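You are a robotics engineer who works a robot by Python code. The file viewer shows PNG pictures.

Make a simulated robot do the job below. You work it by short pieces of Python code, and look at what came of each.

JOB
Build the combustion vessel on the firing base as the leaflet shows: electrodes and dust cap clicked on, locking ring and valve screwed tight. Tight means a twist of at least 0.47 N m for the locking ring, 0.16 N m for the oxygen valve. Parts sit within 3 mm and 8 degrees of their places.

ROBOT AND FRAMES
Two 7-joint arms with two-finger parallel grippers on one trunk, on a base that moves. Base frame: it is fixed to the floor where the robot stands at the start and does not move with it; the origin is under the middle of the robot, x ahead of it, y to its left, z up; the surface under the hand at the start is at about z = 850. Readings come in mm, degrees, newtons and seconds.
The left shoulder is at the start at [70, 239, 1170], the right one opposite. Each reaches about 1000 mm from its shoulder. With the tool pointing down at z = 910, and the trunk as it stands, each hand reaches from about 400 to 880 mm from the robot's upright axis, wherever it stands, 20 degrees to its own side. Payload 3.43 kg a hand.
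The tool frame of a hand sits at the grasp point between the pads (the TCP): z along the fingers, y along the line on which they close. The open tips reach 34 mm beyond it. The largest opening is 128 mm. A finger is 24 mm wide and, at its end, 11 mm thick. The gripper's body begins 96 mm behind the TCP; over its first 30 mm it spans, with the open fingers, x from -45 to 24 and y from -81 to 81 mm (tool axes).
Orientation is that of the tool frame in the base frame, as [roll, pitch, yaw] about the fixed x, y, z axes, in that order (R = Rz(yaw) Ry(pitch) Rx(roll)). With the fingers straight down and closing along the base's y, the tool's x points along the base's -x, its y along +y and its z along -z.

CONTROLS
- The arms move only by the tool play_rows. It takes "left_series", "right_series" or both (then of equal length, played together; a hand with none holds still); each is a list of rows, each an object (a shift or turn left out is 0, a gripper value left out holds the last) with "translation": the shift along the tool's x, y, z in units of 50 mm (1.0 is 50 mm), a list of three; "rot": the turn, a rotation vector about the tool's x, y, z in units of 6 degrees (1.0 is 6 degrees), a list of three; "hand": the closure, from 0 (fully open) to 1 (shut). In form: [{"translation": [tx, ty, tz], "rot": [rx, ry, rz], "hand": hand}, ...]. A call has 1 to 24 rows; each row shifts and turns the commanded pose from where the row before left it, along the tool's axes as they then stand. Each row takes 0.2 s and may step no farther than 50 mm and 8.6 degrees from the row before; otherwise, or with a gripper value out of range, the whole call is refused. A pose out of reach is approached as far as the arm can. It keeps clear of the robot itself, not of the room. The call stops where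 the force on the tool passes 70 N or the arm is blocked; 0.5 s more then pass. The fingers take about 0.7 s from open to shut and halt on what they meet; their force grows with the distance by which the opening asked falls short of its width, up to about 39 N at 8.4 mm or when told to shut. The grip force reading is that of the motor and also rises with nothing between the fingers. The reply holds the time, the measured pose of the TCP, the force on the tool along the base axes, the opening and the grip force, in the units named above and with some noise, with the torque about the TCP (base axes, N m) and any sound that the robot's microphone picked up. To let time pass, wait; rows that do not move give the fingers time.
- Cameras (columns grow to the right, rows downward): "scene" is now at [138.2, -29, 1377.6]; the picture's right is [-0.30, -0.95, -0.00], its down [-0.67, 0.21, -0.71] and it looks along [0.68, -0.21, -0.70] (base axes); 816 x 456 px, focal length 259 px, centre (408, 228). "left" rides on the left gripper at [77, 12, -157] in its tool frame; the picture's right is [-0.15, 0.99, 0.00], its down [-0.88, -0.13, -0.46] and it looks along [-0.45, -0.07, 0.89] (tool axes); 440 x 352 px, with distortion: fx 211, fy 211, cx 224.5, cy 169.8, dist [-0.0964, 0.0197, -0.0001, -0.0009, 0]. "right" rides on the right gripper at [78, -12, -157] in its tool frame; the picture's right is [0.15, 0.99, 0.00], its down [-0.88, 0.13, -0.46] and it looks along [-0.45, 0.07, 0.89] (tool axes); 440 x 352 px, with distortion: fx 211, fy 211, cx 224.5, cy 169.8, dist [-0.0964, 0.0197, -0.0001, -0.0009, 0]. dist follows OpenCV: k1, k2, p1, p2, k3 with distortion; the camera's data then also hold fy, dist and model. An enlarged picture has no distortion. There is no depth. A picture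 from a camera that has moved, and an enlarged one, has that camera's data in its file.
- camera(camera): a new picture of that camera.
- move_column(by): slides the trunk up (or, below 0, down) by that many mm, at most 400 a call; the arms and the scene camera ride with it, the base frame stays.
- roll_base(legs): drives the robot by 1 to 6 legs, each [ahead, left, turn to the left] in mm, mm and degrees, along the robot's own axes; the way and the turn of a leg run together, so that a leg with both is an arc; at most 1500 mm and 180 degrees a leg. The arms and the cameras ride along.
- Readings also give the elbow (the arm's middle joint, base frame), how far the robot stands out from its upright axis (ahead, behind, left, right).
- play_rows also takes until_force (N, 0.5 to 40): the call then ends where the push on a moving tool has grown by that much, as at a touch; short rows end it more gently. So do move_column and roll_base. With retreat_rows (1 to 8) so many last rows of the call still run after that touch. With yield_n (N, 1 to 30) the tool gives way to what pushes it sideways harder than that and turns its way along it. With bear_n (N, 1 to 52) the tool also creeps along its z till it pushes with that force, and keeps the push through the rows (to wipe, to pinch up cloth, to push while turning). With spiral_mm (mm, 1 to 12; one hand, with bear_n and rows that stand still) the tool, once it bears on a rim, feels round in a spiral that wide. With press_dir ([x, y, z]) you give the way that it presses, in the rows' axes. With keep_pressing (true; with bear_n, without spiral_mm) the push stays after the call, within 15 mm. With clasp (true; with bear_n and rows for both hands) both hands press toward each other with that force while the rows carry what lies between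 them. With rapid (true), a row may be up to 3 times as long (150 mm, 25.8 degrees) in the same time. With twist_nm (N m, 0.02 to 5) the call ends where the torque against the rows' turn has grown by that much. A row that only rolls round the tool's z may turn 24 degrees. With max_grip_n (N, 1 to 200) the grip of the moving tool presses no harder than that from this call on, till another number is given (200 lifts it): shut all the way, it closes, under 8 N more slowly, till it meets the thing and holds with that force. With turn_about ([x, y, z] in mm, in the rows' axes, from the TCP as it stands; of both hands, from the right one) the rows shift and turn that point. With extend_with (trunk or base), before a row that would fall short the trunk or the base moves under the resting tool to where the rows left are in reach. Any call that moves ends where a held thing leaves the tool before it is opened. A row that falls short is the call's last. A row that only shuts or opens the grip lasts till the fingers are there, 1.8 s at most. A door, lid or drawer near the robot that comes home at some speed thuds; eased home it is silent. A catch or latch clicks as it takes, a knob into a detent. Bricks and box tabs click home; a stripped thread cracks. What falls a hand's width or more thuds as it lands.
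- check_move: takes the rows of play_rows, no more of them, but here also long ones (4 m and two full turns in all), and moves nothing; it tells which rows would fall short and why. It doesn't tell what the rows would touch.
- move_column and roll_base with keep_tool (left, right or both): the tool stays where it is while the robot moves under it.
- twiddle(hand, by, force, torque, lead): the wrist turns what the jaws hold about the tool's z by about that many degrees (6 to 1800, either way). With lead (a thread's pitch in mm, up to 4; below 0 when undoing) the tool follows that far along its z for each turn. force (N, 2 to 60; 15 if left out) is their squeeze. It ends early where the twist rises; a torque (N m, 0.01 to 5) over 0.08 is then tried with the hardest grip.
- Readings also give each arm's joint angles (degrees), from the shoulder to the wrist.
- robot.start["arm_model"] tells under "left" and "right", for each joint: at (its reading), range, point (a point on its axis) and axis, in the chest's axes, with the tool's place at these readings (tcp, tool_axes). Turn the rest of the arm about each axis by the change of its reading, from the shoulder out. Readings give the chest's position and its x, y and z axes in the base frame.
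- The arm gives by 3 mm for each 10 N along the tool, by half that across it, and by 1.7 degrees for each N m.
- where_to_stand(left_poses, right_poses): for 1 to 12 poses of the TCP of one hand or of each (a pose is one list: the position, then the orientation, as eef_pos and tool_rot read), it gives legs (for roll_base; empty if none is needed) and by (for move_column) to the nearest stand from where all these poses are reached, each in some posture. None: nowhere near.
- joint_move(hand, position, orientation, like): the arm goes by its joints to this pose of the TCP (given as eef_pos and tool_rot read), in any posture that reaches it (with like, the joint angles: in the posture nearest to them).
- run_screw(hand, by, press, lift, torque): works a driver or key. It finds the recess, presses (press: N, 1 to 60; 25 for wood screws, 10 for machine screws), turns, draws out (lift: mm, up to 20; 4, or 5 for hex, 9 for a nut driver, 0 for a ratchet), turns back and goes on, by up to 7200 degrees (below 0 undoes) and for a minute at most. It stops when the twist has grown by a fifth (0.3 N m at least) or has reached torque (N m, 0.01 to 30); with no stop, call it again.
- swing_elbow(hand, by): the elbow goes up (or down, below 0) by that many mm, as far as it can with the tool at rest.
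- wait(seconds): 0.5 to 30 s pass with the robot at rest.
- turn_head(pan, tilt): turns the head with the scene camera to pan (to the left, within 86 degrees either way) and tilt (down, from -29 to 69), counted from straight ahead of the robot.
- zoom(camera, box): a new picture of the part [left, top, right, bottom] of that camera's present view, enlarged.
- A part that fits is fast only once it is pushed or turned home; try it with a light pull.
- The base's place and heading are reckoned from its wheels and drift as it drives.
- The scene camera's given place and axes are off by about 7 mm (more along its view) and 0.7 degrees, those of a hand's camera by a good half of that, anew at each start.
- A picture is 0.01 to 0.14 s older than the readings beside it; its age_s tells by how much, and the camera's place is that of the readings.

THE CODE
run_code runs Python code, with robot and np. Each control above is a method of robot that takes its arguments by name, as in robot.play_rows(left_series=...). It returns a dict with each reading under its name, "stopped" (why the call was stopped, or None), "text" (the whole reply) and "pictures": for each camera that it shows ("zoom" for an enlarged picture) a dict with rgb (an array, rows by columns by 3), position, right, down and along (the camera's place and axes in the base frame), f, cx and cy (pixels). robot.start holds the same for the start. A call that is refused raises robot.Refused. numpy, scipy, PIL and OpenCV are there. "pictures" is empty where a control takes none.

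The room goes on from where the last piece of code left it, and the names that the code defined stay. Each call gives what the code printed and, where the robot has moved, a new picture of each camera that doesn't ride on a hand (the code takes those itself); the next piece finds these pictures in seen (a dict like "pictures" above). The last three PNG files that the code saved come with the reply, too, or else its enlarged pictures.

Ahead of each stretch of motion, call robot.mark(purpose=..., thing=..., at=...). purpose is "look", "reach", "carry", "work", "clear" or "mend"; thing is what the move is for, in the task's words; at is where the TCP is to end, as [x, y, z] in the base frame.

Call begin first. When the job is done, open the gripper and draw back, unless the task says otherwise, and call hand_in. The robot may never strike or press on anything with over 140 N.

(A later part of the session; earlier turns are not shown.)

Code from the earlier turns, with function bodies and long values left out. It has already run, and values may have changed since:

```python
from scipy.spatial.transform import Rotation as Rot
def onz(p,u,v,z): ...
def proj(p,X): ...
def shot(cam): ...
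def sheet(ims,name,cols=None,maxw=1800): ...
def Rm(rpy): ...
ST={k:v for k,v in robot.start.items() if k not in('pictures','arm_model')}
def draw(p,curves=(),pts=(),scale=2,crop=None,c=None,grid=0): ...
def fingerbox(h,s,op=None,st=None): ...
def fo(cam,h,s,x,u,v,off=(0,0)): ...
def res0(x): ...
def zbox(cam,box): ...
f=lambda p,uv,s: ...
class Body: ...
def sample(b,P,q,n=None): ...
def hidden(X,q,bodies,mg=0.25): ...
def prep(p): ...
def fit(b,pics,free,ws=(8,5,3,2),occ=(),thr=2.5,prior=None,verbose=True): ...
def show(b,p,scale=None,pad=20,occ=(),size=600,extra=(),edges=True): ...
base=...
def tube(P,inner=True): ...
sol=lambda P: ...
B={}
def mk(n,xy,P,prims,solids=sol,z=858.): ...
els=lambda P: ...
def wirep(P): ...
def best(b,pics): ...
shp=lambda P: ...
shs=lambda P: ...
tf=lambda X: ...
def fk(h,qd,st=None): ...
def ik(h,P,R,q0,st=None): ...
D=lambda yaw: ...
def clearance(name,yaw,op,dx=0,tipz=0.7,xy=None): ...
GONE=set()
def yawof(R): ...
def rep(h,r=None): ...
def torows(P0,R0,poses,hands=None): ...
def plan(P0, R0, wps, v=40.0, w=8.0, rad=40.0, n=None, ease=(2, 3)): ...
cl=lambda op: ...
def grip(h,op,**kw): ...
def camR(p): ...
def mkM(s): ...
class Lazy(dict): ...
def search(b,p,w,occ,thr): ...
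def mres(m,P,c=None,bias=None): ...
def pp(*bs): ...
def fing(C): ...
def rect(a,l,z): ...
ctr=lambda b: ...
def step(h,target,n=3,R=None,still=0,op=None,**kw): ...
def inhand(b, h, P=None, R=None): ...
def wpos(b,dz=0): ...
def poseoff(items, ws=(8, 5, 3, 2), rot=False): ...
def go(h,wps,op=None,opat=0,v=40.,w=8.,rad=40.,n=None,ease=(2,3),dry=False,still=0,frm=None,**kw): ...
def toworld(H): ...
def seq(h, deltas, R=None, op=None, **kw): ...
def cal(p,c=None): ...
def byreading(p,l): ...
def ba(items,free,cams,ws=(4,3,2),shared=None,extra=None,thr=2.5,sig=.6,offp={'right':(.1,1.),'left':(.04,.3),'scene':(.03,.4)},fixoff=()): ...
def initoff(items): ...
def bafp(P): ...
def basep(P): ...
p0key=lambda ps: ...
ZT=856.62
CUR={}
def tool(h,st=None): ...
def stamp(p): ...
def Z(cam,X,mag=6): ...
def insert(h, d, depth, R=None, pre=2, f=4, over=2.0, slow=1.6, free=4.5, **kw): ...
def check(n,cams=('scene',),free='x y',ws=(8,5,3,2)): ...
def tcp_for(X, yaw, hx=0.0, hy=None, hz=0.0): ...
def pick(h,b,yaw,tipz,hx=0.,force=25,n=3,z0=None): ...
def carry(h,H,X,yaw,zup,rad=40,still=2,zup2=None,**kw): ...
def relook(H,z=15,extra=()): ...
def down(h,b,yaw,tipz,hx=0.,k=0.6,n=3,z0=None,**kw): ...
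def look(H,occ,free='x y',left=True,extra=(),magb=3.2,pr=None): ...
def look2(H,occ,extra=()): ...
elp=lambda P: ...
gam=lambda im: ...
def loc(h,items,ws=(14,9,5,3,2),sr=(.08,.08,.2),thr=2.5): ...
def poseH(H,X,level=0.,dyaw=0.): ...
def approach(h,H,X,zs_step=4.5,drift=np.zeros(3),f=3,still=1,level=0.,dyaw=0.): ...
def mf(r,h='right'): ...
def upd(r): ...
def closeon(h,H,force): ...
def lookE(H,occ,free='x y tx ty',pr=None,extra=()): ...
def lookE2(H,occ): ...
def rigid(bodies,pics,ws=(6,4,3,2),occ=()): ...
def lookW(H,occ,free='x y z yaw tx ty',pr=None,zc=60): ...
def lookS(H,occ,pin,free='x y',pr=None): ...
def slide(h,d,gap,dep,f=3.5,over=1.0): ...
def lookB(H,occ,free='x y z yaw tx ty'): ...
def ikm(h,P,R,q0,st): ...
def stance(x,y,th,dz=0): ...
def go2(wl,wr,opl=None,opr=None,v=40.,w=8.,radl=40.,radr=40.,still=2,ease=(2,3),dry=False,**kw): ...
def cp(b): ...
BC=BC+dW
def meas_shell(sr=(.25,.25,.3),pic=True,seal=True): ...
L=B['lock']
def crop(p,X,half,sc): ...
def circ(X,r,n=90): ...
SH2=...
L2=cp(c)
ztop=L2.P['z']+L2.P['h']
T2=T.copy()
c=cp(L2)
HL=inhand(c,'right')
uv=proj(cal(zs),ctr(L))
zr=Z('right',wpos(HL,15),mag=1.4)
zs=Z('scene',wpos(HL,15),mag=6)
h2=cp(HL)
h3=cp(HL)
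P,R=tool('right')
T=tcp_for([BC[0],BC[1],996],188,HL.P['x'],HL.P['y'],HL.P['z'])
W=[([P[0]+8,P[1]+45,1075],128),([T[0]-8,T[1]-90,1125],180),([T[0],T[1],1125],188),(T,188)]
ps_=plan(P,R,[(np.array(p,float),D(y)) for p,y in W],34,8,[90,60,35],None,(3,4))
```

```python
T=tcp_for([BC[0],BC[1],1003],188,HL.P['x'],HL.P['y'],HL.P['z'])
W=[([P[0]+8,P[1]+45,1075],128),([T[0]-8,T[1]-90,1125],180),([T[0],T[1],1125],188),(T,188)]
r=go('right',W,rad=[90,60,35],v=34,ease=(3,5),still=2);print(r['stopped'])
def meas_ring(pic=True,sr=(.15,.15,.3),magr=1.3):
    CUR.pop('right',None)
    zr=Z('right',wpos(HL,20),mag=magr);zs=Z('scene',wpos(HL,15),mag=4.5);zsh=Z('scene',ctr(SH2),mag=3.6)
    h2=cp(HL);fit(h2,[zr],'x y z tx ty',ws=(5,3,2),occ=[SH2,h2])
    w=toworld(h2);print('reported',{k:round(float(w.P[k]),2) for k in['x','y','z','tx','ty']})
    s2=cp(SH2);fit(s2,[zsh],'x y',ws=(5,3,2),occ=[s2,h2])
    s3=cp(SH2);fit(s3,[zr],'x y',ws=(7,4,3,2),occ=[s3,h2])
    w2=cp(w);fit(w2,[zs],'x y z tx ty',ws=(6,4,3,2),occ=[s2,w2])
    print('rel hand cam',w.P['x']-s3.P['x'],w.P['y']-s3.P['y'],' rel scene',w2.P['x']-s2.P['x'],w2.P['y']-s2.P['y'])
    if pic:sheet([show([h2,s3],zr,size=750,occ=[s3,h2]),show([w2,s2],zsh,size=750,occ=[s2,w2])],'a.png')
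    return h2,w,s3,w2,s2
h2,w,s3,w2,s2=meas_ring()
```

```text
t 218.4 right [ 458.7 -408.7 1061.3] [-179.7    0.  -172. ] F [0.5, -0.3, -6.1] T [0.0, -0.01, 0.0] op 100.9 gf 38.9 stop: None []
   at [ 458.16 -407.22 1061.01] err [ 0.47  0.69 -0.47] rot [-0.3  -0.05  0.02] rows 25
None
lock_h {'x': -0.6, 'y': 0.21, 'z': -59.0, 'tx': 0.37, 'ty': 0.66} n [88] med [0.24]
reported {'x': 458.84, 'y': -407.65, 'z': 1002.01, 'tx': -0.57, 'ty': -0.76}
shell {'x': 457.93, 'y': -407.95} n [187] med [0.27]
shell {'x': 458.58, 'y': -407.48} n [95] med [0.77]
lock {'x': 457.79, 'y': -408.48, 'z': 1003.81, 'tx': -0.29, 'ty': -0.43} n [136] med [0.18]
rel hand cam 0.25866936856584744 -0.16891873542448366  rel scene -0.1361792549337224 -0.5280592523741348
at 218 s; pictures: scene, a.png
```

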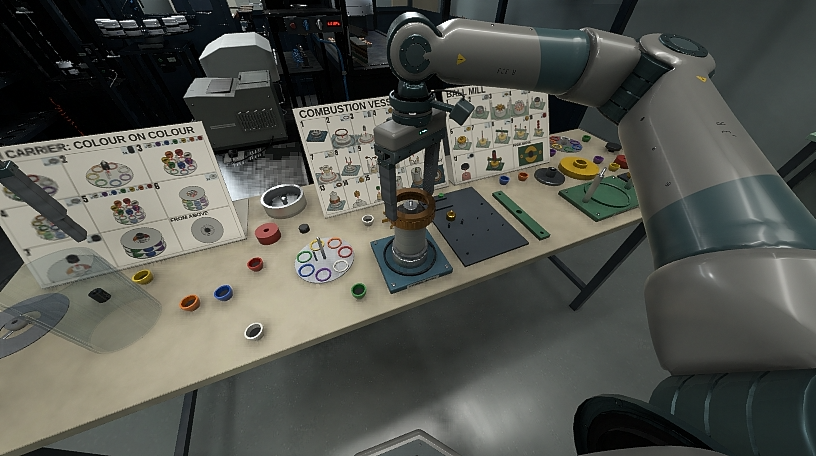

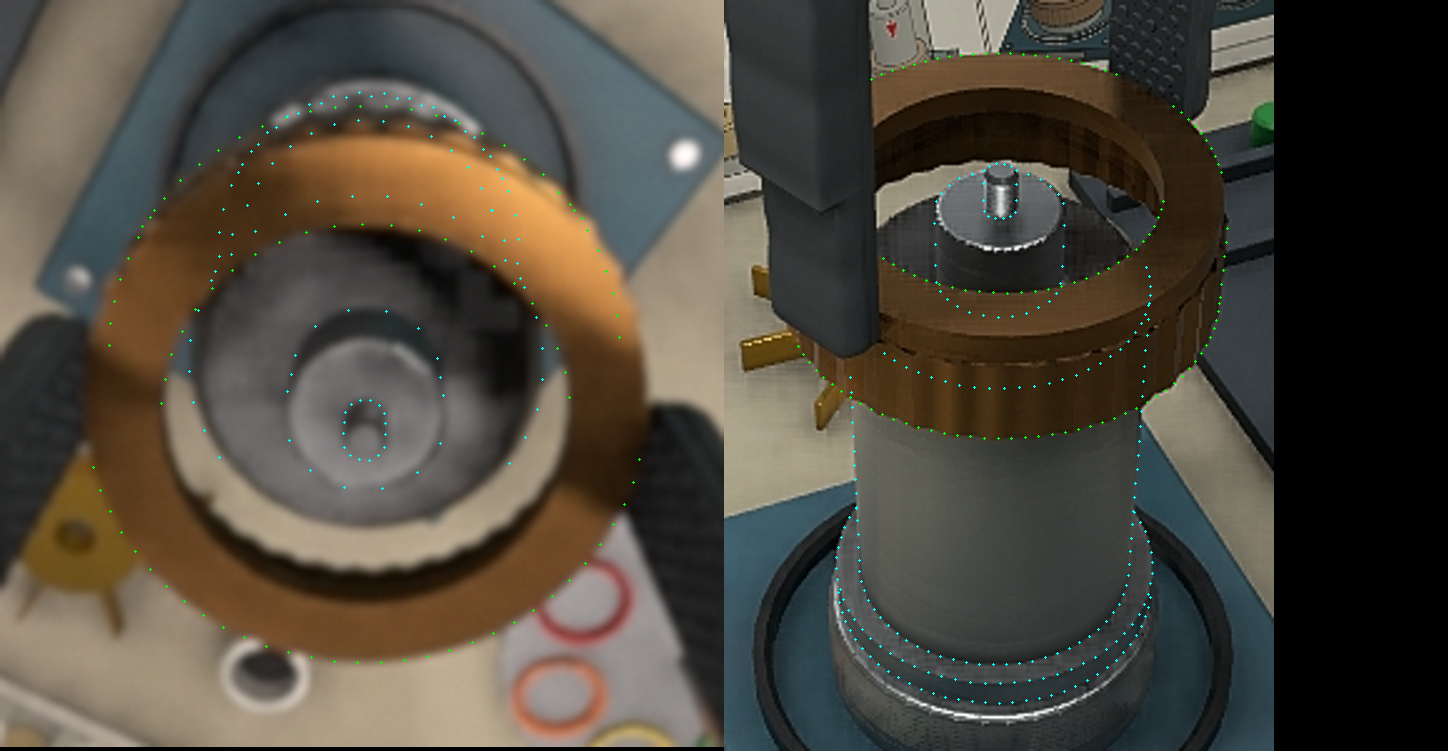

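```python
HL.P.update(x=-0.15,y=0.,z=-58.5,tx=0.1,ty=0.25)
w=toworld(HL);X=np.array([w.P['x']-0.05,w.P['y']+0.3,w.P['z']]);T,R=poseH(HL,X,level=1.0);d=T-tool('right')[0];print(d,w.P)
zs_=[2.5]+list(np.arange(7.3,100,4.85))+[102,103,103];print(len(zs_))
r=seq('right',[[d[0],d[1],-z] for z in zs_],R=R,until_force=4.5);print(r['stopped'],r.get('heard'))
h2,w,s3,w2,s2=meas_ring()
```

```text
[ 0.27 -0.07  0.  ] {'tx': np.float64(-0.36682174443769733), 'ty': np.float64(-0.31449862220219144), 'yaw': np.float64(71.89616756200112), 'x': np.float64(458.36619511186285), 'y': np.float64(-407.50368924182936), 'z': np.float64(1002.5087179577639), 'r': 51.69491241784496, 'rt': 50.36643248422822, 'ri': 36.60883821214411, 'h': 29.478662705985965}
24
t 223.6 right [ 458.3 -407.2  959.5] [-179.9   -0.1 -172. ] F [2.4, -0.3, -5.0] T [-0.02, -0.06, -0.03] op 100.9 gf 38.6 stop: None []
   at [ 457.76 -407.02  959.9 ] moved [  -0.4     0.2  -101.11] rot [-0.2  -0.11  0.  ]
None None
lock_h {'x': -1.92, 'y': 0.68, 'z': -57.51, 'tx': 1.08, 'ty': 3.4} n [56] med [0.38]
reported {'x': 459.6, 'y': -407.57, 'z': 902.38, 'tx': -0.74, 'ty': -3.36}
shell {'x': 457.68, 'y': -408.32} n [99] med [0.3]
shell {'x': 458.53, 'y': -407.28} n [107] med [0.66]
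lock {'x': 457.51, 'y': -408.93, 'z': 901.45, 'tx': -0.37, 'ty': -0.1} n [92] med [0.16]
rel hand cam 1.0674178102916585 -0.28631344644742285  rel scene -0.1704074526606405 -0.6083380112927443
at 224 s; pictures: scene, a.png
```

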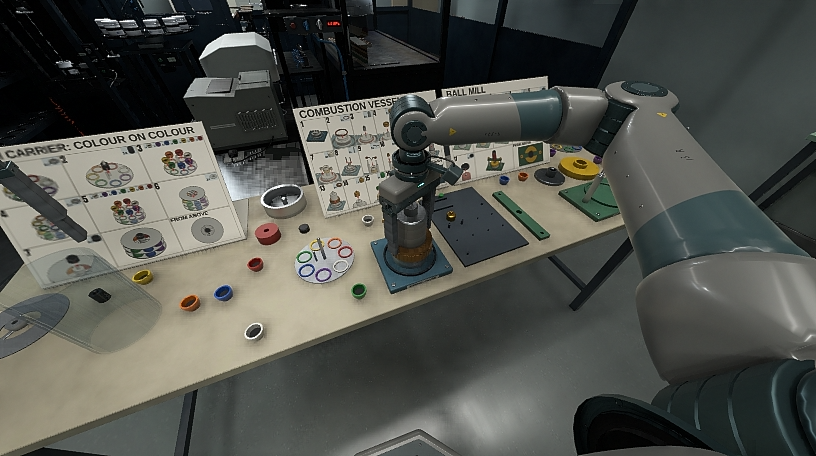

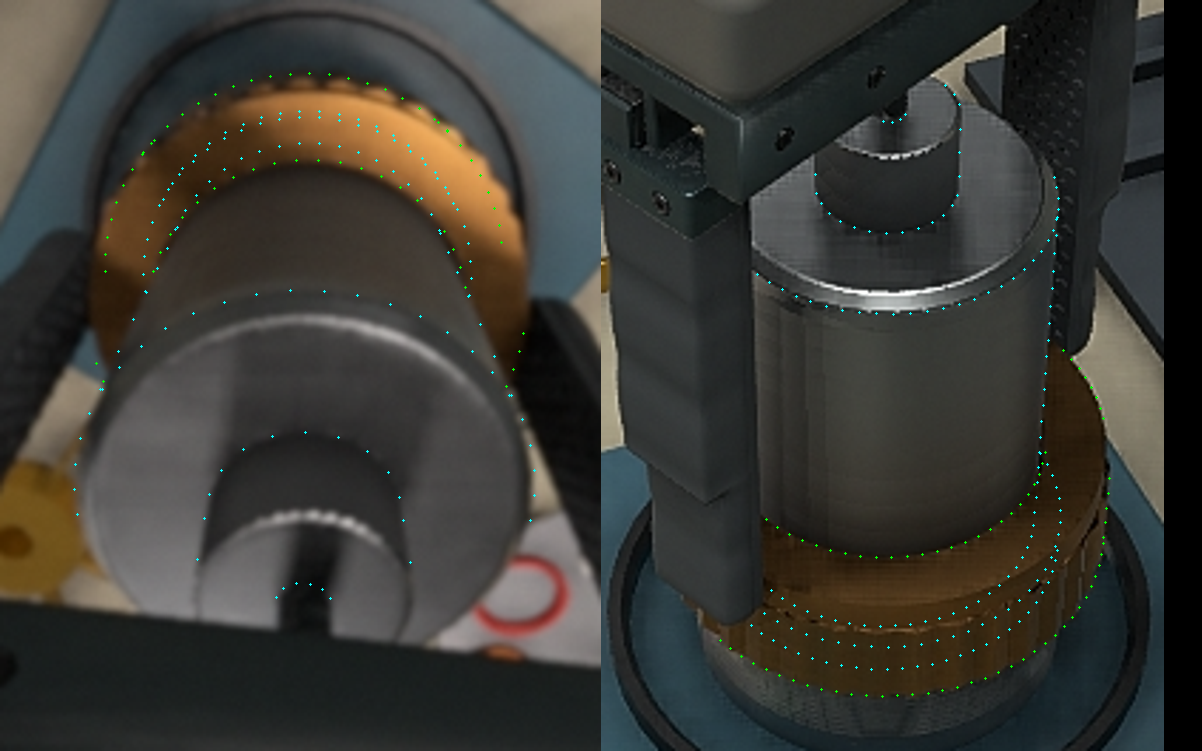

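```python
zs_=[2,4.5,7,9,11,12.6,14.2,15.6,17,17]
P,R=tool('right');R2=Rot.from_rotvec(np.radians([.2,.1,0])).as_matrix()@R
r=seq('right',[[.7,.1,-z] for z in zs_],R=R2,until_force=6);print(r['stopped'],r.get('heard'))
def ringz(pic=True):
    zs=Z('scene',BC+[0,0,5],mag=5.5);w2=toworld(HL);w2.P.update(x=BC[0],y=BC[1],z=RZ,tx=0.,ty=0.)
    c=cp(base);fit(c,[zs],'x y',ws=(4,3,2),occ=[SH2,w2]);fit(w2,[zs],'x y z tx ty',ws=(8,5,3,2),occ=[SH2,w2])
    if pic:sheet([show([w2,c],zs,size=900,occ=[SH2,w2])],'a.png')
    return w2,c
RZ=toworld(HL).P['z'];w2,c=ringz();print(RZ,{k:v for k,v in r.items() if 'allow' in k})
```

```text
t 225.9 right [ 457.7 -407.1  949.2] [ 179.5   -0.4 -172. ] F [0.5, -0.9, -3.1] T [0.28, 0.07, 0.06] op 100.9 gf 39.7 stop: stopped in row 9 (right hand): the force on the tool changed by as much as was asked; the commanded pose now lies on the row's line, as far along as the tool got []
   at [ 457.59 -407.07  949.03] moved [ -0.17  -0.05 -10.87] rot [ 0.42  0.17 -0.01]
stopped in row 9 (right hand): the force on the tool changed by as much as was asked; the commanded pose now lies on the row's line, as far along as the tool got None
base {'x': 457.64, 'y': -407.95} n [223] med [0.23]
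lock {'x': 457.17, 'y': -407.61, 'z': 890.96, 'tx': 0.12, 'ty': 0.14} n [114] med [0.23]
890.5301045786172 {"right joints allow a turn about the tool's z of": [300.0, -40.0]}
at 226 s; pictures: scene, a.png
```

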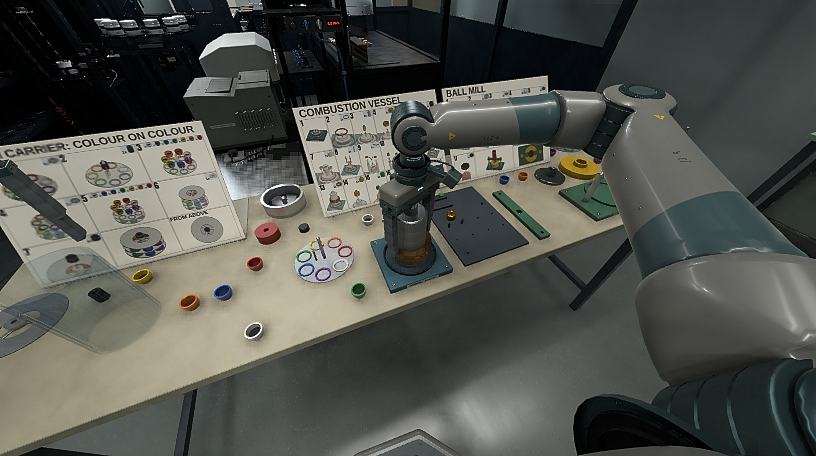

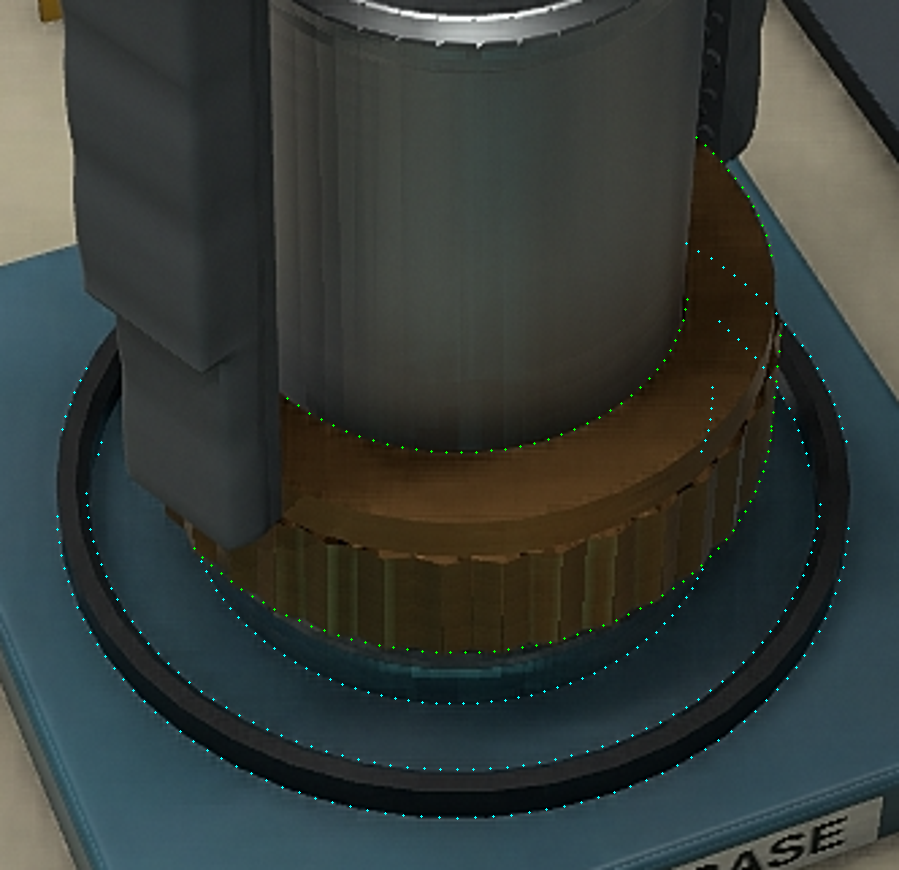

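```python
print(ST['right_joint angles'])
j7=ST['right_joint angles'][6];room=168-j7;print(room)
angs=[10,18]+[24]*9+[18,14,12,10,8]
while sum(angs)>room:angs.pop(3)
print(sum(angs))
robot.mark(purpose='work',thing='locking ring',at=[458,-408,944])
z0=tool('right')[0][2]
r=upd(robot.play_rows(right_series=[dict(rot=[0,0,a/6]) for a in angs],bear_n=5,twist_nm=0.35));print(r['text'])
RZ=toworld(HL).P['z'];w2,c=ringz();print(RZ)
```

```text
[95.4, 37.9, -93.8, 115.5, -86.0, 87.5, -132.3]
300.3
282
time_s: 230.3
left_eef_pos: [694.2, 156.7, 1093.7]
left_tool_rot: [-180.0, 0.0, -179.9]
left_wrist_force: [-0.1, 0.3, 1.1]
left_torque: [-0.01, 0.01, -0.03]
left_opening: 127.6
left_gripper_force: 0.1
left_joint angles: [110.9, 66.1, -92.1, 100.1, -78.5, 105.0, -123.0]
left_elbow: [485.7, 410.2, 1236.5]
right_eef_pos: [457.3, -405.6, 947.6]
right_tool_rot: [179.5, 0.3, -93.9]
right_wrist_force: [-3.2, -2.3, -1.3]
right_torque: [-0.2, -1.14, 0.01]
right_opening: 100.9
right_gripper_force: 39.0
right_joint angles: [94.9, 37.8, -93.4, 115.3, -86.3, 87.9, 149.8]
right_elbow: [238.0, -668.9, 1195.5]
right joints allow a turn about the tool's z of: [20.0, -320.0]
trunk travel left (down, up): [-647.0, 293.0]
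robot x, y, heading: [14.2, -66.0, -21.5]
stands out: [606.0, 299.0, 692.0, 545.0]
chest position: [21.6, -69.3, 1166.2]
chest axes: [[0.9302, -0.3671, -0.0038], [0.3671, 0.9302, -0.0005], [0.0037, -0.001, 1.0]]
head pan, tilt: [-17.4, 44.4]
base {'x': 457.71, 'y': -407.86} n [226] med [0.25]
lock {'x': 456.86, 'y': -407.23, 'z': 889.99, 'tx': 0.14, 'ty': 0.11} n [116] med [0.19]
889.1773767911408
at 230 s; pictures: scene, a.png
```

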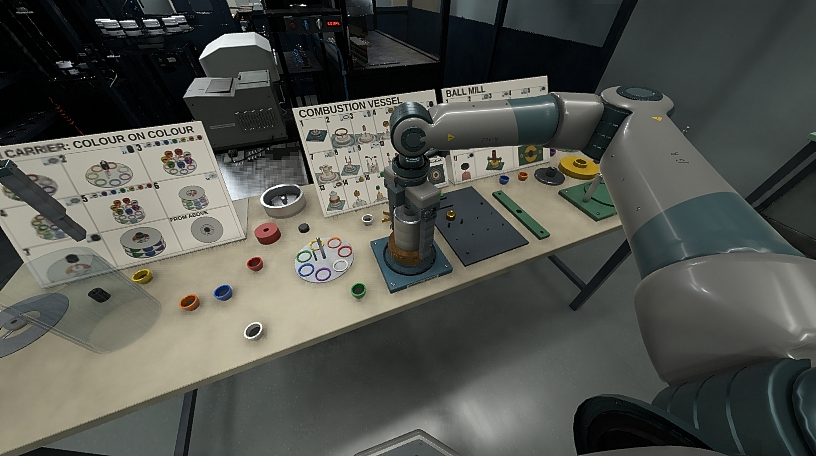

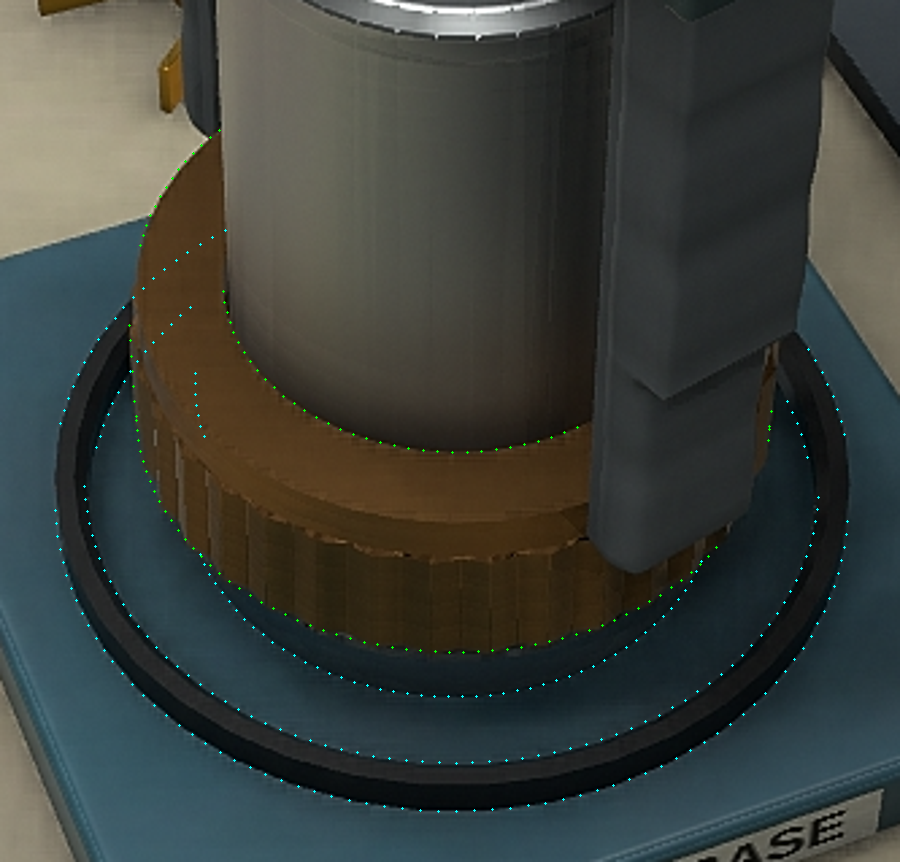

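```python
grip('right',110)
P,R=tool('right');print(P,R[:,2],ST['right_torque'])
L.P.update(x=BC[0],y=BC[1],z=888.9,tx=0.,ty=0.)
zr=Z('right',BC+[0,0,60],mag=1.2);s3=cp(SH2);fit(s3,[zr],'x y',ws=(7,4,3,2),occ=[s3,L]);l3=cp(L);fit(l3,[zr],'x y',ws=(7,4,3,2),occ=[SH2,l3])
zs=Z('scene',BC+[0,0,40],mag=4.5);l2=cp(L);fit(l2,[zs],'z',ws=(4,3,2),occ=[SH2,l2]);s2=cp(SH2);fit(s2,[zs],'z',ws=(4,3,2),occ=[s2,l2])
sheet([show([s3,l3],zr,size=750,occ=[s3,l3]),draw(zs,[fingerbox('right',1),fingerbox('right',-1)],scale=1.7,crop=(200,0,620,456))],'a.png')
```

```text
t 231.9 right [ 457.3 -405.3  948. ] [179.3   0.2 -94.3] F [-0.1, -0.5, -0.4] T [0.03, -0.03, -0.03] op 109.7 gf 0.1 stop: None []
[ 457.04 -405.81  948.08] [-0.01  0.   -1.  ] [0.03, -0.03, -0.03]
shell {'x': 457.02, 'y': -405.85} n [91] med [0.72]
lock {'x': 456.19, 'y': -405.44} n [37] med [0.53]
lock {'z': 888.94} n [84] med [0.24]
shell {'z': 898.83} n [79] med [0.31]
at 232 s; pictures: scene, a.png
```

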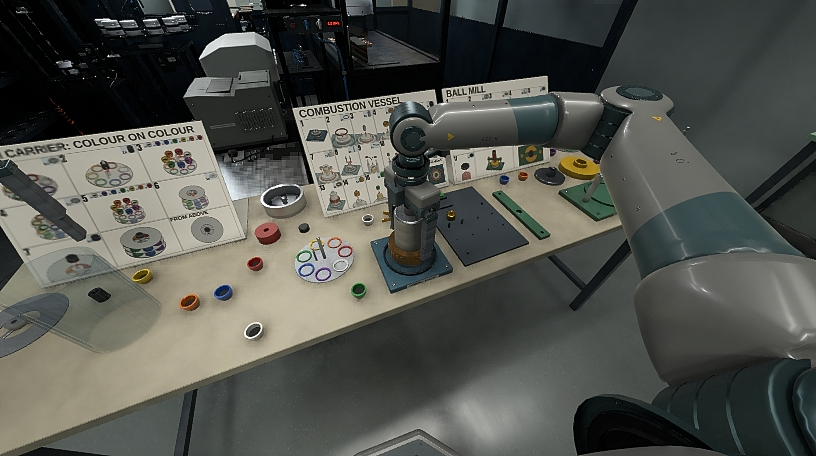

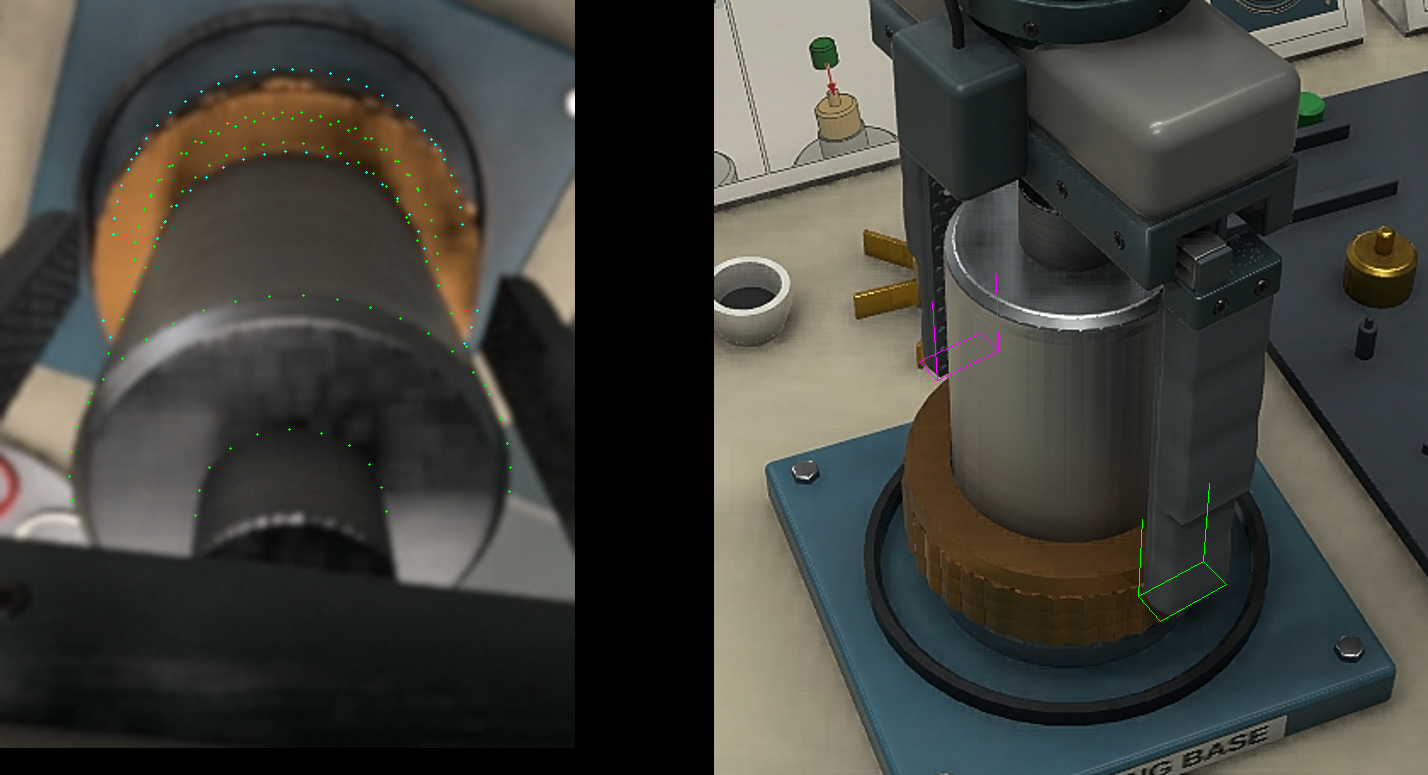

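```python
P,R=tool('right');Rt=D(yawof(R));tip=P+R[:,2]*31;T=tip+[0,0,31.]
rows=torows(P,R,[(T,Rt)]);print(rows)
rows+=[dict(rot=[0,0,-a/6]) for a in [14]+[24]*11+[14,6]]
r=upd(robot.play_rows(right_series=rows));rep('right');print(r['stopped'],ST['right_joint angles'])
P,R=tool('right');print(P,R[:,2]*57.3)
zr=Z('right',BC+[0,0,60],mag=1.2);s3=cp(SH2);fit(s3,[zr],'x y',ws=(7,4,3,2),occ=[s3,L]);l3=cp(L);fit(l3,[zr],'x y',ws=(7,4,3,2),occ=[SH2,l3])
zs=Z('scene',BC+[0,0,40],mag=4.5)
sheet([show([s3,l3],zr,size=750,occ=[s3,l3]),draw(zs,[fingerbox('right',1),fingerbox('right',-1)],scale=1.7,crop=(200,0,620,456))],'a.png')
```

```text
[{'translation': [-0.0021228278460415683, 0.007270615971709814, 4.6266447787694606e-05], 'rot': [0.11198580456993996, 0.03269567739927038, 0.00019171554922081885]}]
t 235.5 right [ 457.7 -406.4  945.6] [-179.9    0.6 -155.8] F [1.3, -0.1, -1.5] T [-0.01, -0.02, 0.03] op 109.7 gf 0.1 stop: None []
None [90.7, 38.1, -89.0, 116.4, -89.5, 90.6, -147.4]
[ 457.65 -406.27  946.32] [  0.54   0.08 -57.3 ]
shell {'x': 458.82, 'y': -407.98} n [90] med [0.41]
lock {'x': 460.41, 'y': -406.88} n [33] med [0.81]
at 235 s; pictures: scene, a.png
```

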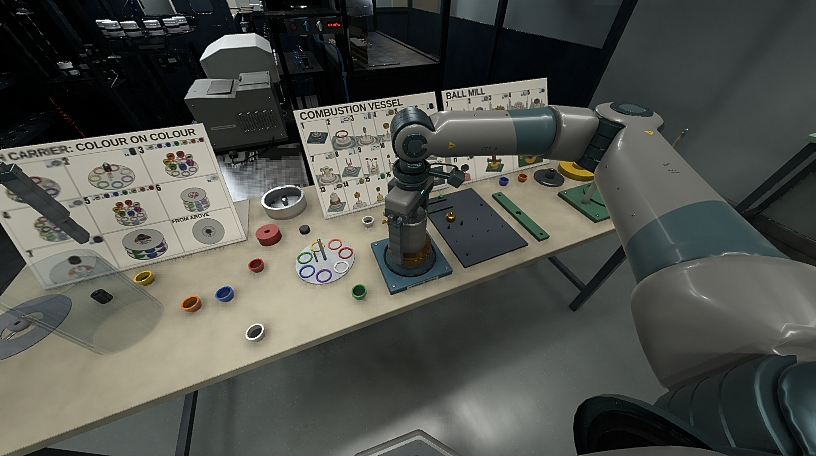

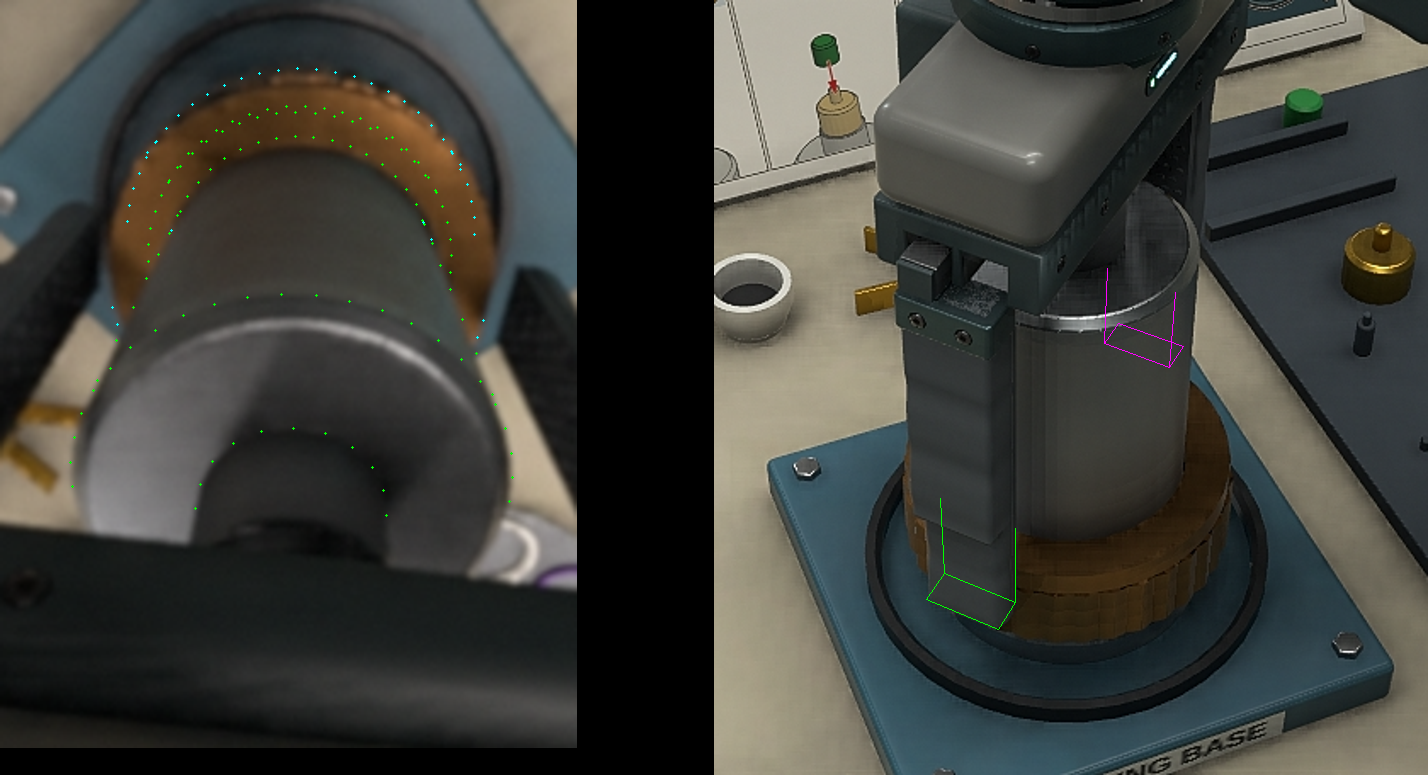

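```python
P,R=tool('right');Rt=D(yawof(R));rv=Rot.from_matrix(Rt@R.T).as_rotvec();Rh=Rot.from_rotvec(rv*.4).as_matrix()@R
r=seq('right',[[.2,-1.1,.6]]*2,R=Rh)
P,R=tool('right');print(P,R[:,2]*57.3,'palm gap',P[2]+96-(898.7+138.92))
gap=P[2]+96-(898.7+138.92)
if np.linalg.norm((P+R[:,2]*31)[:2]-BC[:2])<1.6 and gap>3.5:
    lead=float(np.clip((gap-1.6)/2.3,1.0,2.0));print(lead)
    r=upd(robot.twiddle(hand='right',by=830,force=15,torque=0.62,lead=lead));print(r['text'])
    zs=Z('scene',BC+[0,0,40],mag=4.5);l2=cp(L);l2.P['z']-=2;fit(l2,[zs],'z',ws=(8,4,3,2),occ=[SH2,l2]);s2=cp(SH2);fit(s2,[zs],'z',ws=(4,3,2),occ=[s2,l2]);c=cp(base);fit(c,[zs],'x y',ws=(4,3,2),occ=[s2,l2])
    sheet([show([l2],zs,size=750,occ=[s2,l2]),draw(zs,[fingerbox('right',1),fingerbox('right',-1)],scale=1.7,crop=(200,0,620,456))],'a.png')
```

```text
t 236.4 right [ 458.7 -407.3  946.3] [ 179.7    0.2 -155.8] F [-1.0, -0.1, 0.8] T [0.0, 0.03, -0.04] op 109.7 gf 0.0 stop: None []
   at [ 457.96 -407.21  945.85] moved [ 0.31 -0.94 -0.47] rot [ 0.25  0.27 -0.01]
[ 457.96 -407.21  945.85] [  0.06   0.3  -57.3 ] palm gap 4.228638821273307
1.1428864440318727
time_s: 285.6
left_eef_pos: [694.4, 157.2, 1093.5]
left_tool_rot: [-179.9, 0.0, -179.9]
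left_wrist_force: [0.2, 0.4, -0.6]
left_mean force: [-0.12, -0.31, 0.05]
left_torque: [-0.01, -0.04, 0.0]
left_opening: 127.6
left_gripper_force: 0.0
left_joint angles: [110.3, 66.3, -92.1, 100.5, -78.9, 104.4, -122.9]
left_elbow: [482.5, 412.1, 1241.3]
right_eef_pos: [457.2, -407.9, 942.2]
right_tool_rot: [179.8, 0.3, -16.3]
right_wrist_force: [0.4, 0.4, -0.5]
right_mean force: [0.22, 0.0, -0.23]
right_torque: [-0.02, -0.01, 0.02]
right_opening: 122.2
right_gripper_force: 0.1
right_joint angles: [76.8, 35.9, -71.2, 115.7, -95.1, 104.6, 72.2]
right_elbow: [244.2, -657.3, 1098.0]
trunk travel left (down, up): [-653.0, 287.0]
robot x, y, heading: [14.3, -65.9, -21.5]
stands out: [635.0, 299.0, 693.0, 542.0]
chest position: [20.8, -68.5, 1173.1]
chest axes: [[0.9302, -0.367, -0.0039], [0.367, 0.9302, -0.001], [0.004, -0.0005, 1.0]]
head pan, tilt: [-17.4, 44.4]
fingers rolled: 776.0
strokes: 6
stopped: the twist at the wrist rose to the torque asked for
lock {'z': 884.57} n [126] med [0.2]
shell {'z': 899.95} n [112] med [0.6]
base {'x': 457.75, 'y': -407.94} n [211] med [0.19]
at 286 s; pictures: scene, a.png
```

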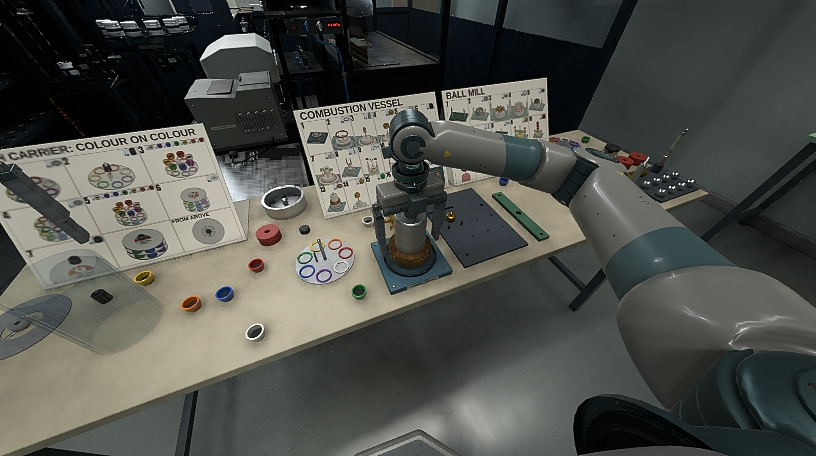

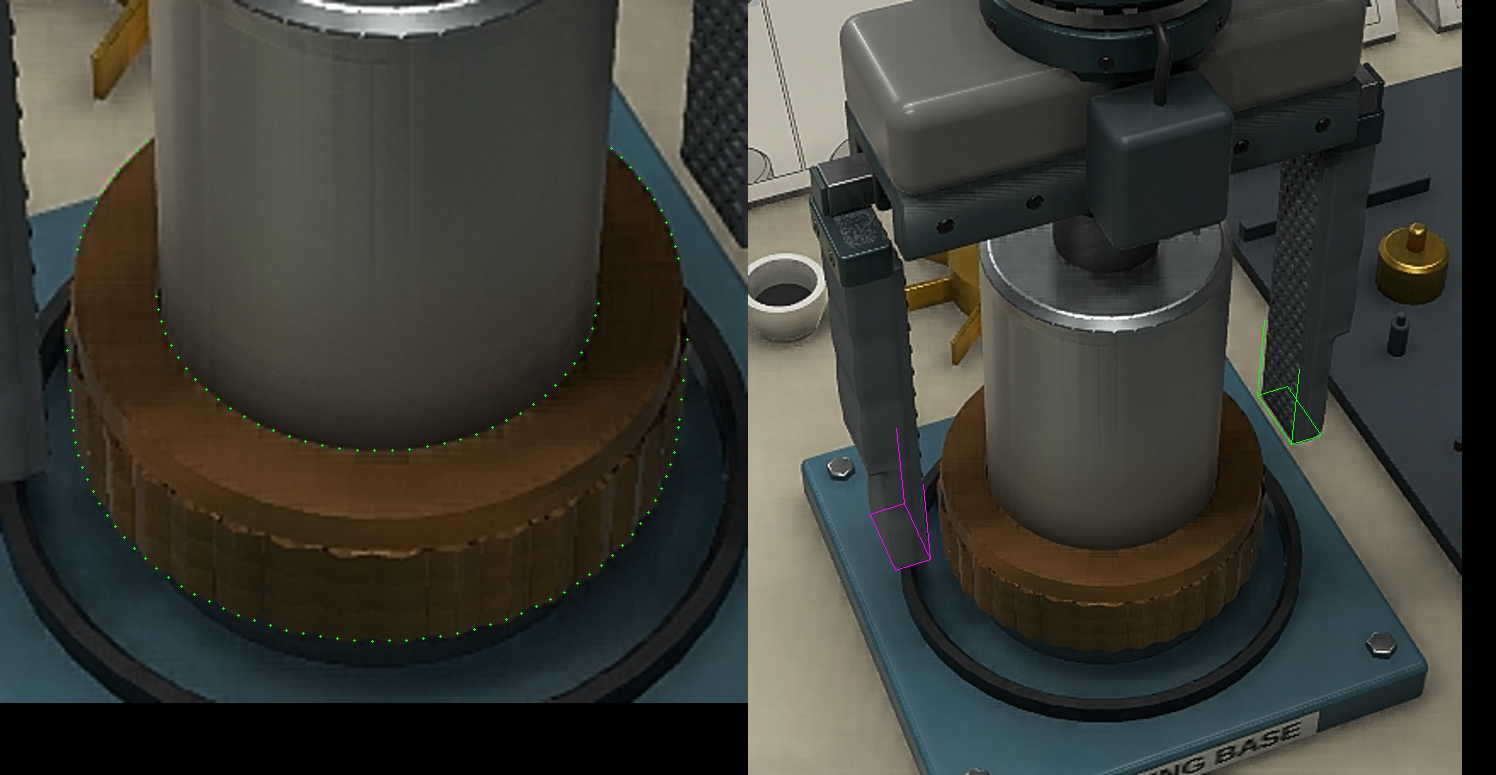

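```python
L.P.update(z=884.57)
V=B['valve'];cV,ps=check('valve');cC,ps2=check('cap')
zv=Z('scene',ctr(V),mag=6);uv=proj(cal(zv),ctr(V));print(uv)
im=draw(zv,[],[],scale=4,crop=(uv[0]-110,uv[1]-150,uv[0]+130,uv[1]+90),grid=20);
sheet([im,show([cV],zv,size=900)],'a.png')
print(V.prims(V.P) if False else '', ZT)
```

```text
valve {'x': 495.36, 'y': -593.44} n [54] med [0.18]
   shift [ 0.16 -0.1 ]
cap {'x': 584.33, 'y': -639.96} n [0] med [None]
   shift [0. 0.]
[406.34 230.09]
 856.62
at 286 s; pictures: a.png
```

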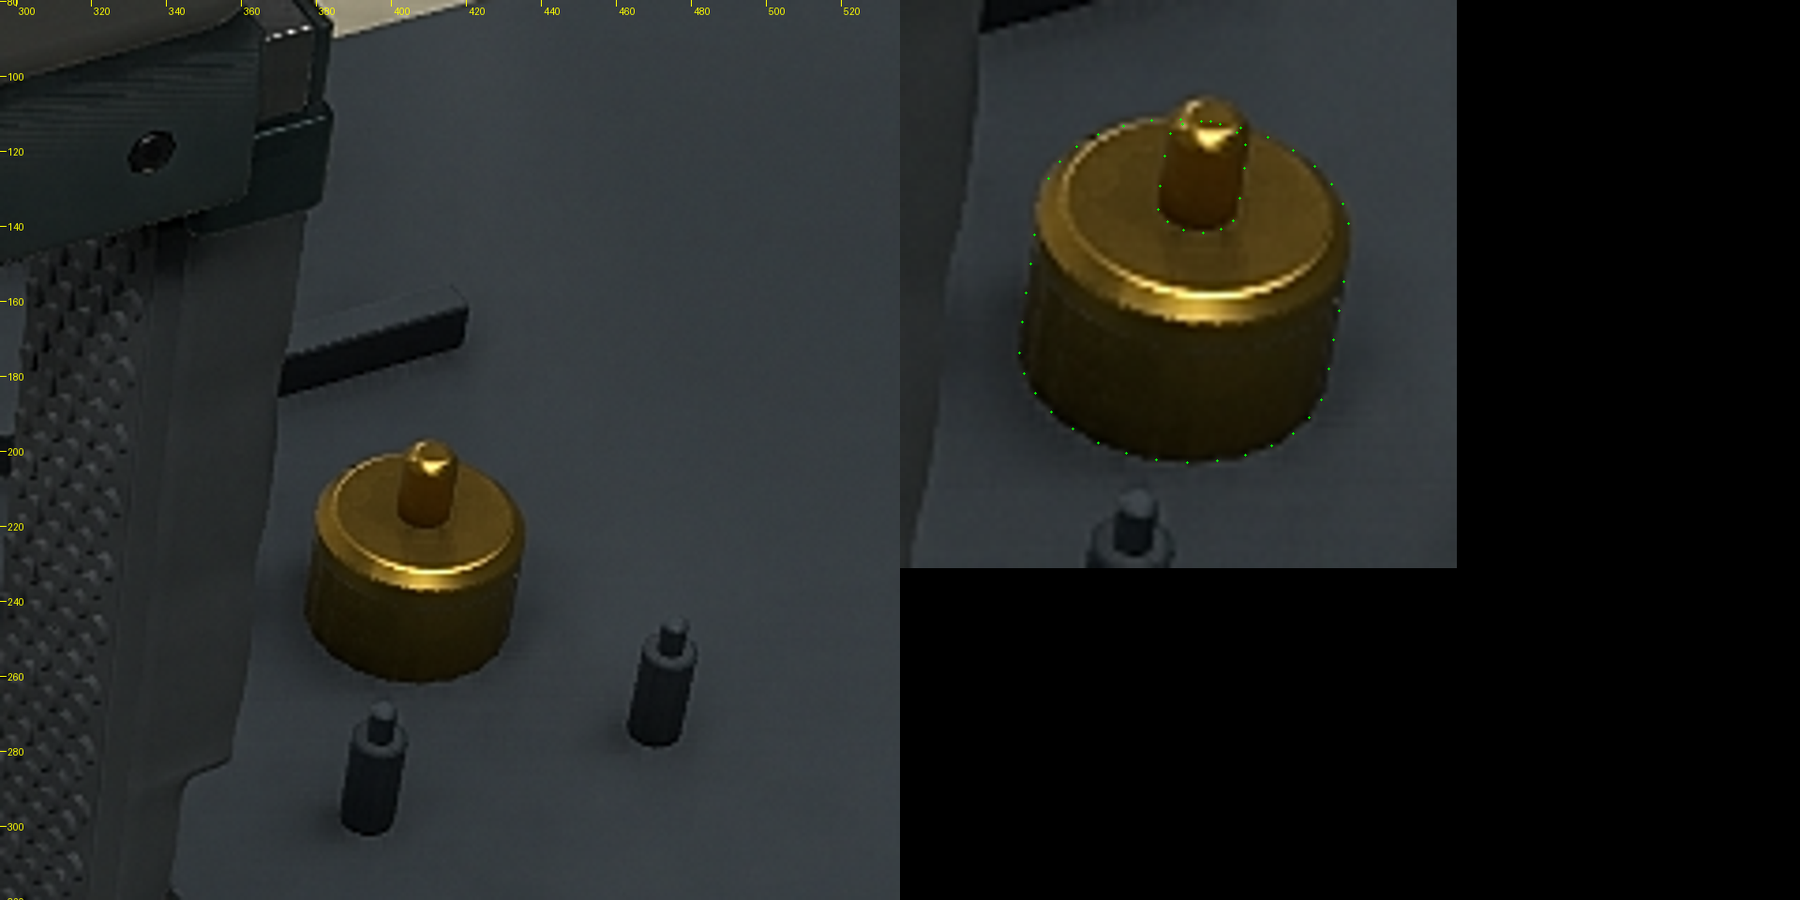

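```python
V.P.update(x=cV.P['x'],y=cV.P['y'],h2=28.5)
c=cp(V);fit(c,[zv],'h2 r2',ws=(3,2))
q=cal(zv);PEG=[onz(q,394,297,ZT),onz(q,470.5,273.5,ZT)]
for p in PEG:d=p[:2]-[V.P['x'],V.P['y']];print(p,np.linalg.norm(d),np.degrees(np.arctan2(d[1],d[0])))
for yaw in range(-20,181,10):
    Rr=D(yaw);cl_=[]
    for p in PEG:
        d=Rr.T@np.r_[p[:2]-[V.P['x'],V.P['y']],0];cl_.append(np.hypot(max(abs(d[0])-12,0),max(abs(d[1])-32,13-abs(d[1]),0))-3.5)
    print(yaw,np.round(min(cl_)),end='; ')
```

```text
valve {'h2': 27.83, 'r2': 3.29} n [51] med [0.17]
[ 471.77 -562.5   856.62] 38.90536529457875 127.31959479970223
[ 460.12 -602.87  856.62] 36.48274344702606 -165.01727997295504
-20 14.0; -10 13.0; 0 8.0; 10 3.0; 20 2.0; 30 3.0; 40 3.0; 50 2.0; 60 1.0; 70 5.0; 80 0.0; 90 -0.0; 100 1.0; 110 1.0; 120 -0.0; 130 0.0; 140 5.0; 150 10.0; 160 14.0; 170 13.0; 180 8.0;
at 286 s; pictures: none, as the robot has not moved
```

```python
V.P.update(h2=27.9,r2=3.3)
P,R=tool('right');T=tcp_for([V.P['x'],V.P['y'],ZT],-17,0,None,-(34.3+24))
W=[([P[0],P[1],1100],-16.3),([T[0]-8,T[1]+35,1085],-17),([T[0],T[1],1000],-17),(T,-17)]
ps_=plan(P,R,[(np.array(p,float),D(y)) for p,y in W],38,8,[40,60,40],None,(3,4))
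for p,_ in ps_:print(np.round(tf(p)),np.round(p[2]-34.3),end=' | ')
go('right',W,rad=[40,60,40],v=38,ease=(3,4),dry=True)
```

```text
[-1.  1.] 917.0 | [-1.  1.] 936.0 | [-1.  1.] 964.0 | [-1.  1.] 1001.0 | [-0. -0.] 1037.0 | [ 11. -22.] 1062.0 | [ 29. -54.] 1060.0 | [ 46. -87.] 1056.0 | [  63. -118.] 1046.0 | [  76. -143.] 1024.0 | [  84. -157.] 990.0 | [  88. -165.] 954.0 | [  89. -167.] 925.0 | [  89. -167.] 903.0 | [  89. -167.] 888.0 | [  89. -167.] 881.0 | 16 rows every row is in reach
at 286 s; pictures: scene
```

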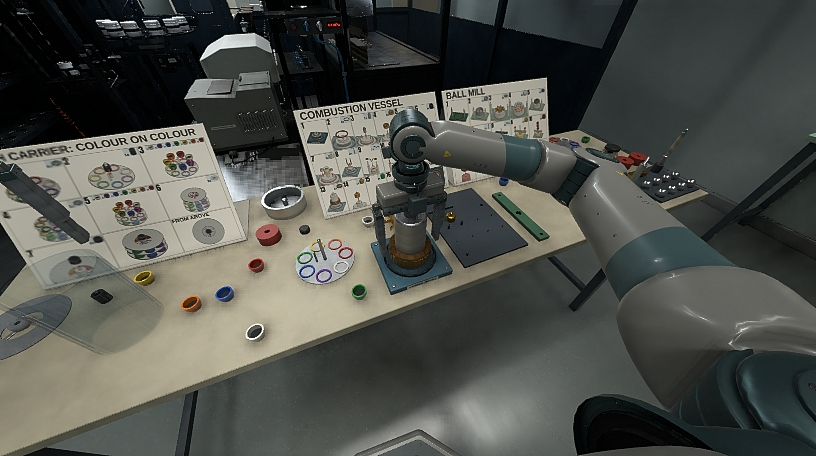

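```python
robot.mark(purpose='reach',thing='oxygen valve',at=[495,-593,896])
r=go('right',W,rad=[40,60,40],v=38,ease=(3,4),op={6:42},still=1)
zr=Z('right',ctr(V),mag=3.5);zv=Z('scene',ctr(V),mag=6)
c=cp(V);fit(c,[zr],'x y',ws=(14,9,5,3,2));c3=cp(c);fit(c3,[zr],'x y z',ws=(4,3,2));c2=cp(V);fit(c2,[zv],'x y',ws=(5,3,2))
print(inhand(c,'right').P)
zsh=Z('scene',BC+[0,0,60],mag=3.6);s2=cp(SH2);fit(s2,[zsh],'x y z',ws=(4,3,2),occ=[s2,L]);s2=cp(SH2);fit(s2,[zsh],'z',ws=(4,3,2),occ=[s2,L]);l2=cp(L);fit(l2,[zsh],'x y z',ws=(4,3,2),occ=[SH2,l2])
uv=proj(cal(zv),ctr(V))
sheet([show([c],zr,size=600,pad=60),draw(zv,[fingerbox('right',1),fingerbox('right',-1)],scale=3,crop=(uv[0]-100,uv[1]-130,uv[0]+100,uv[1]+70)),show([s2,l2],zsh,size=700,occ=[s2,l2])],'a.png')
```

```text
t 289.5 right [ 496.2 -592.4  914.5] [179.9  -0.1 -17.2] F [0.7, 0.2, 1.0] T [0.02, -0.01, -0.04] op 42.2 gf 0.0 stop: None []
   at [ 495.89 -592.82  914.13] err [ 0.44  0.33 -0.79] rot [-0.02 -0.11 -0.23] rows 17
valve {'x': 495.7, 'y': -593.2} n [57] med [0.89]
valve {'x': 493.72, 'y': -592.45, 'z': 851.79} n [60] med [0.51]
valve {'x': 495.41, 'y': -593.35} n [46] med [0.17]
{'tx': 0.0, 'ty': 0.0, 'yaw': np.float64(17.530444888576017), 'x': np.float64(-0.18463733061911625), 'y': np.float64(-0.42355572795188134), 'z': np.float64(-57.50639330774451), 'r': 13.367474519645103, 'h': 17.633861880855353, 'r2': 3.3, 'h2': 27.9}
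shell {'x': 457.78, 'y': -408.17, 'z': 899.12} n [157] med [0.43]
shell {'z': 899.34} n [158] med [0.48]
lock {'x': 457.67, 'y': -407.7, 'z': 884.81} n [101] med [0.15]
at 289 s; pictures: scene, a.png
```

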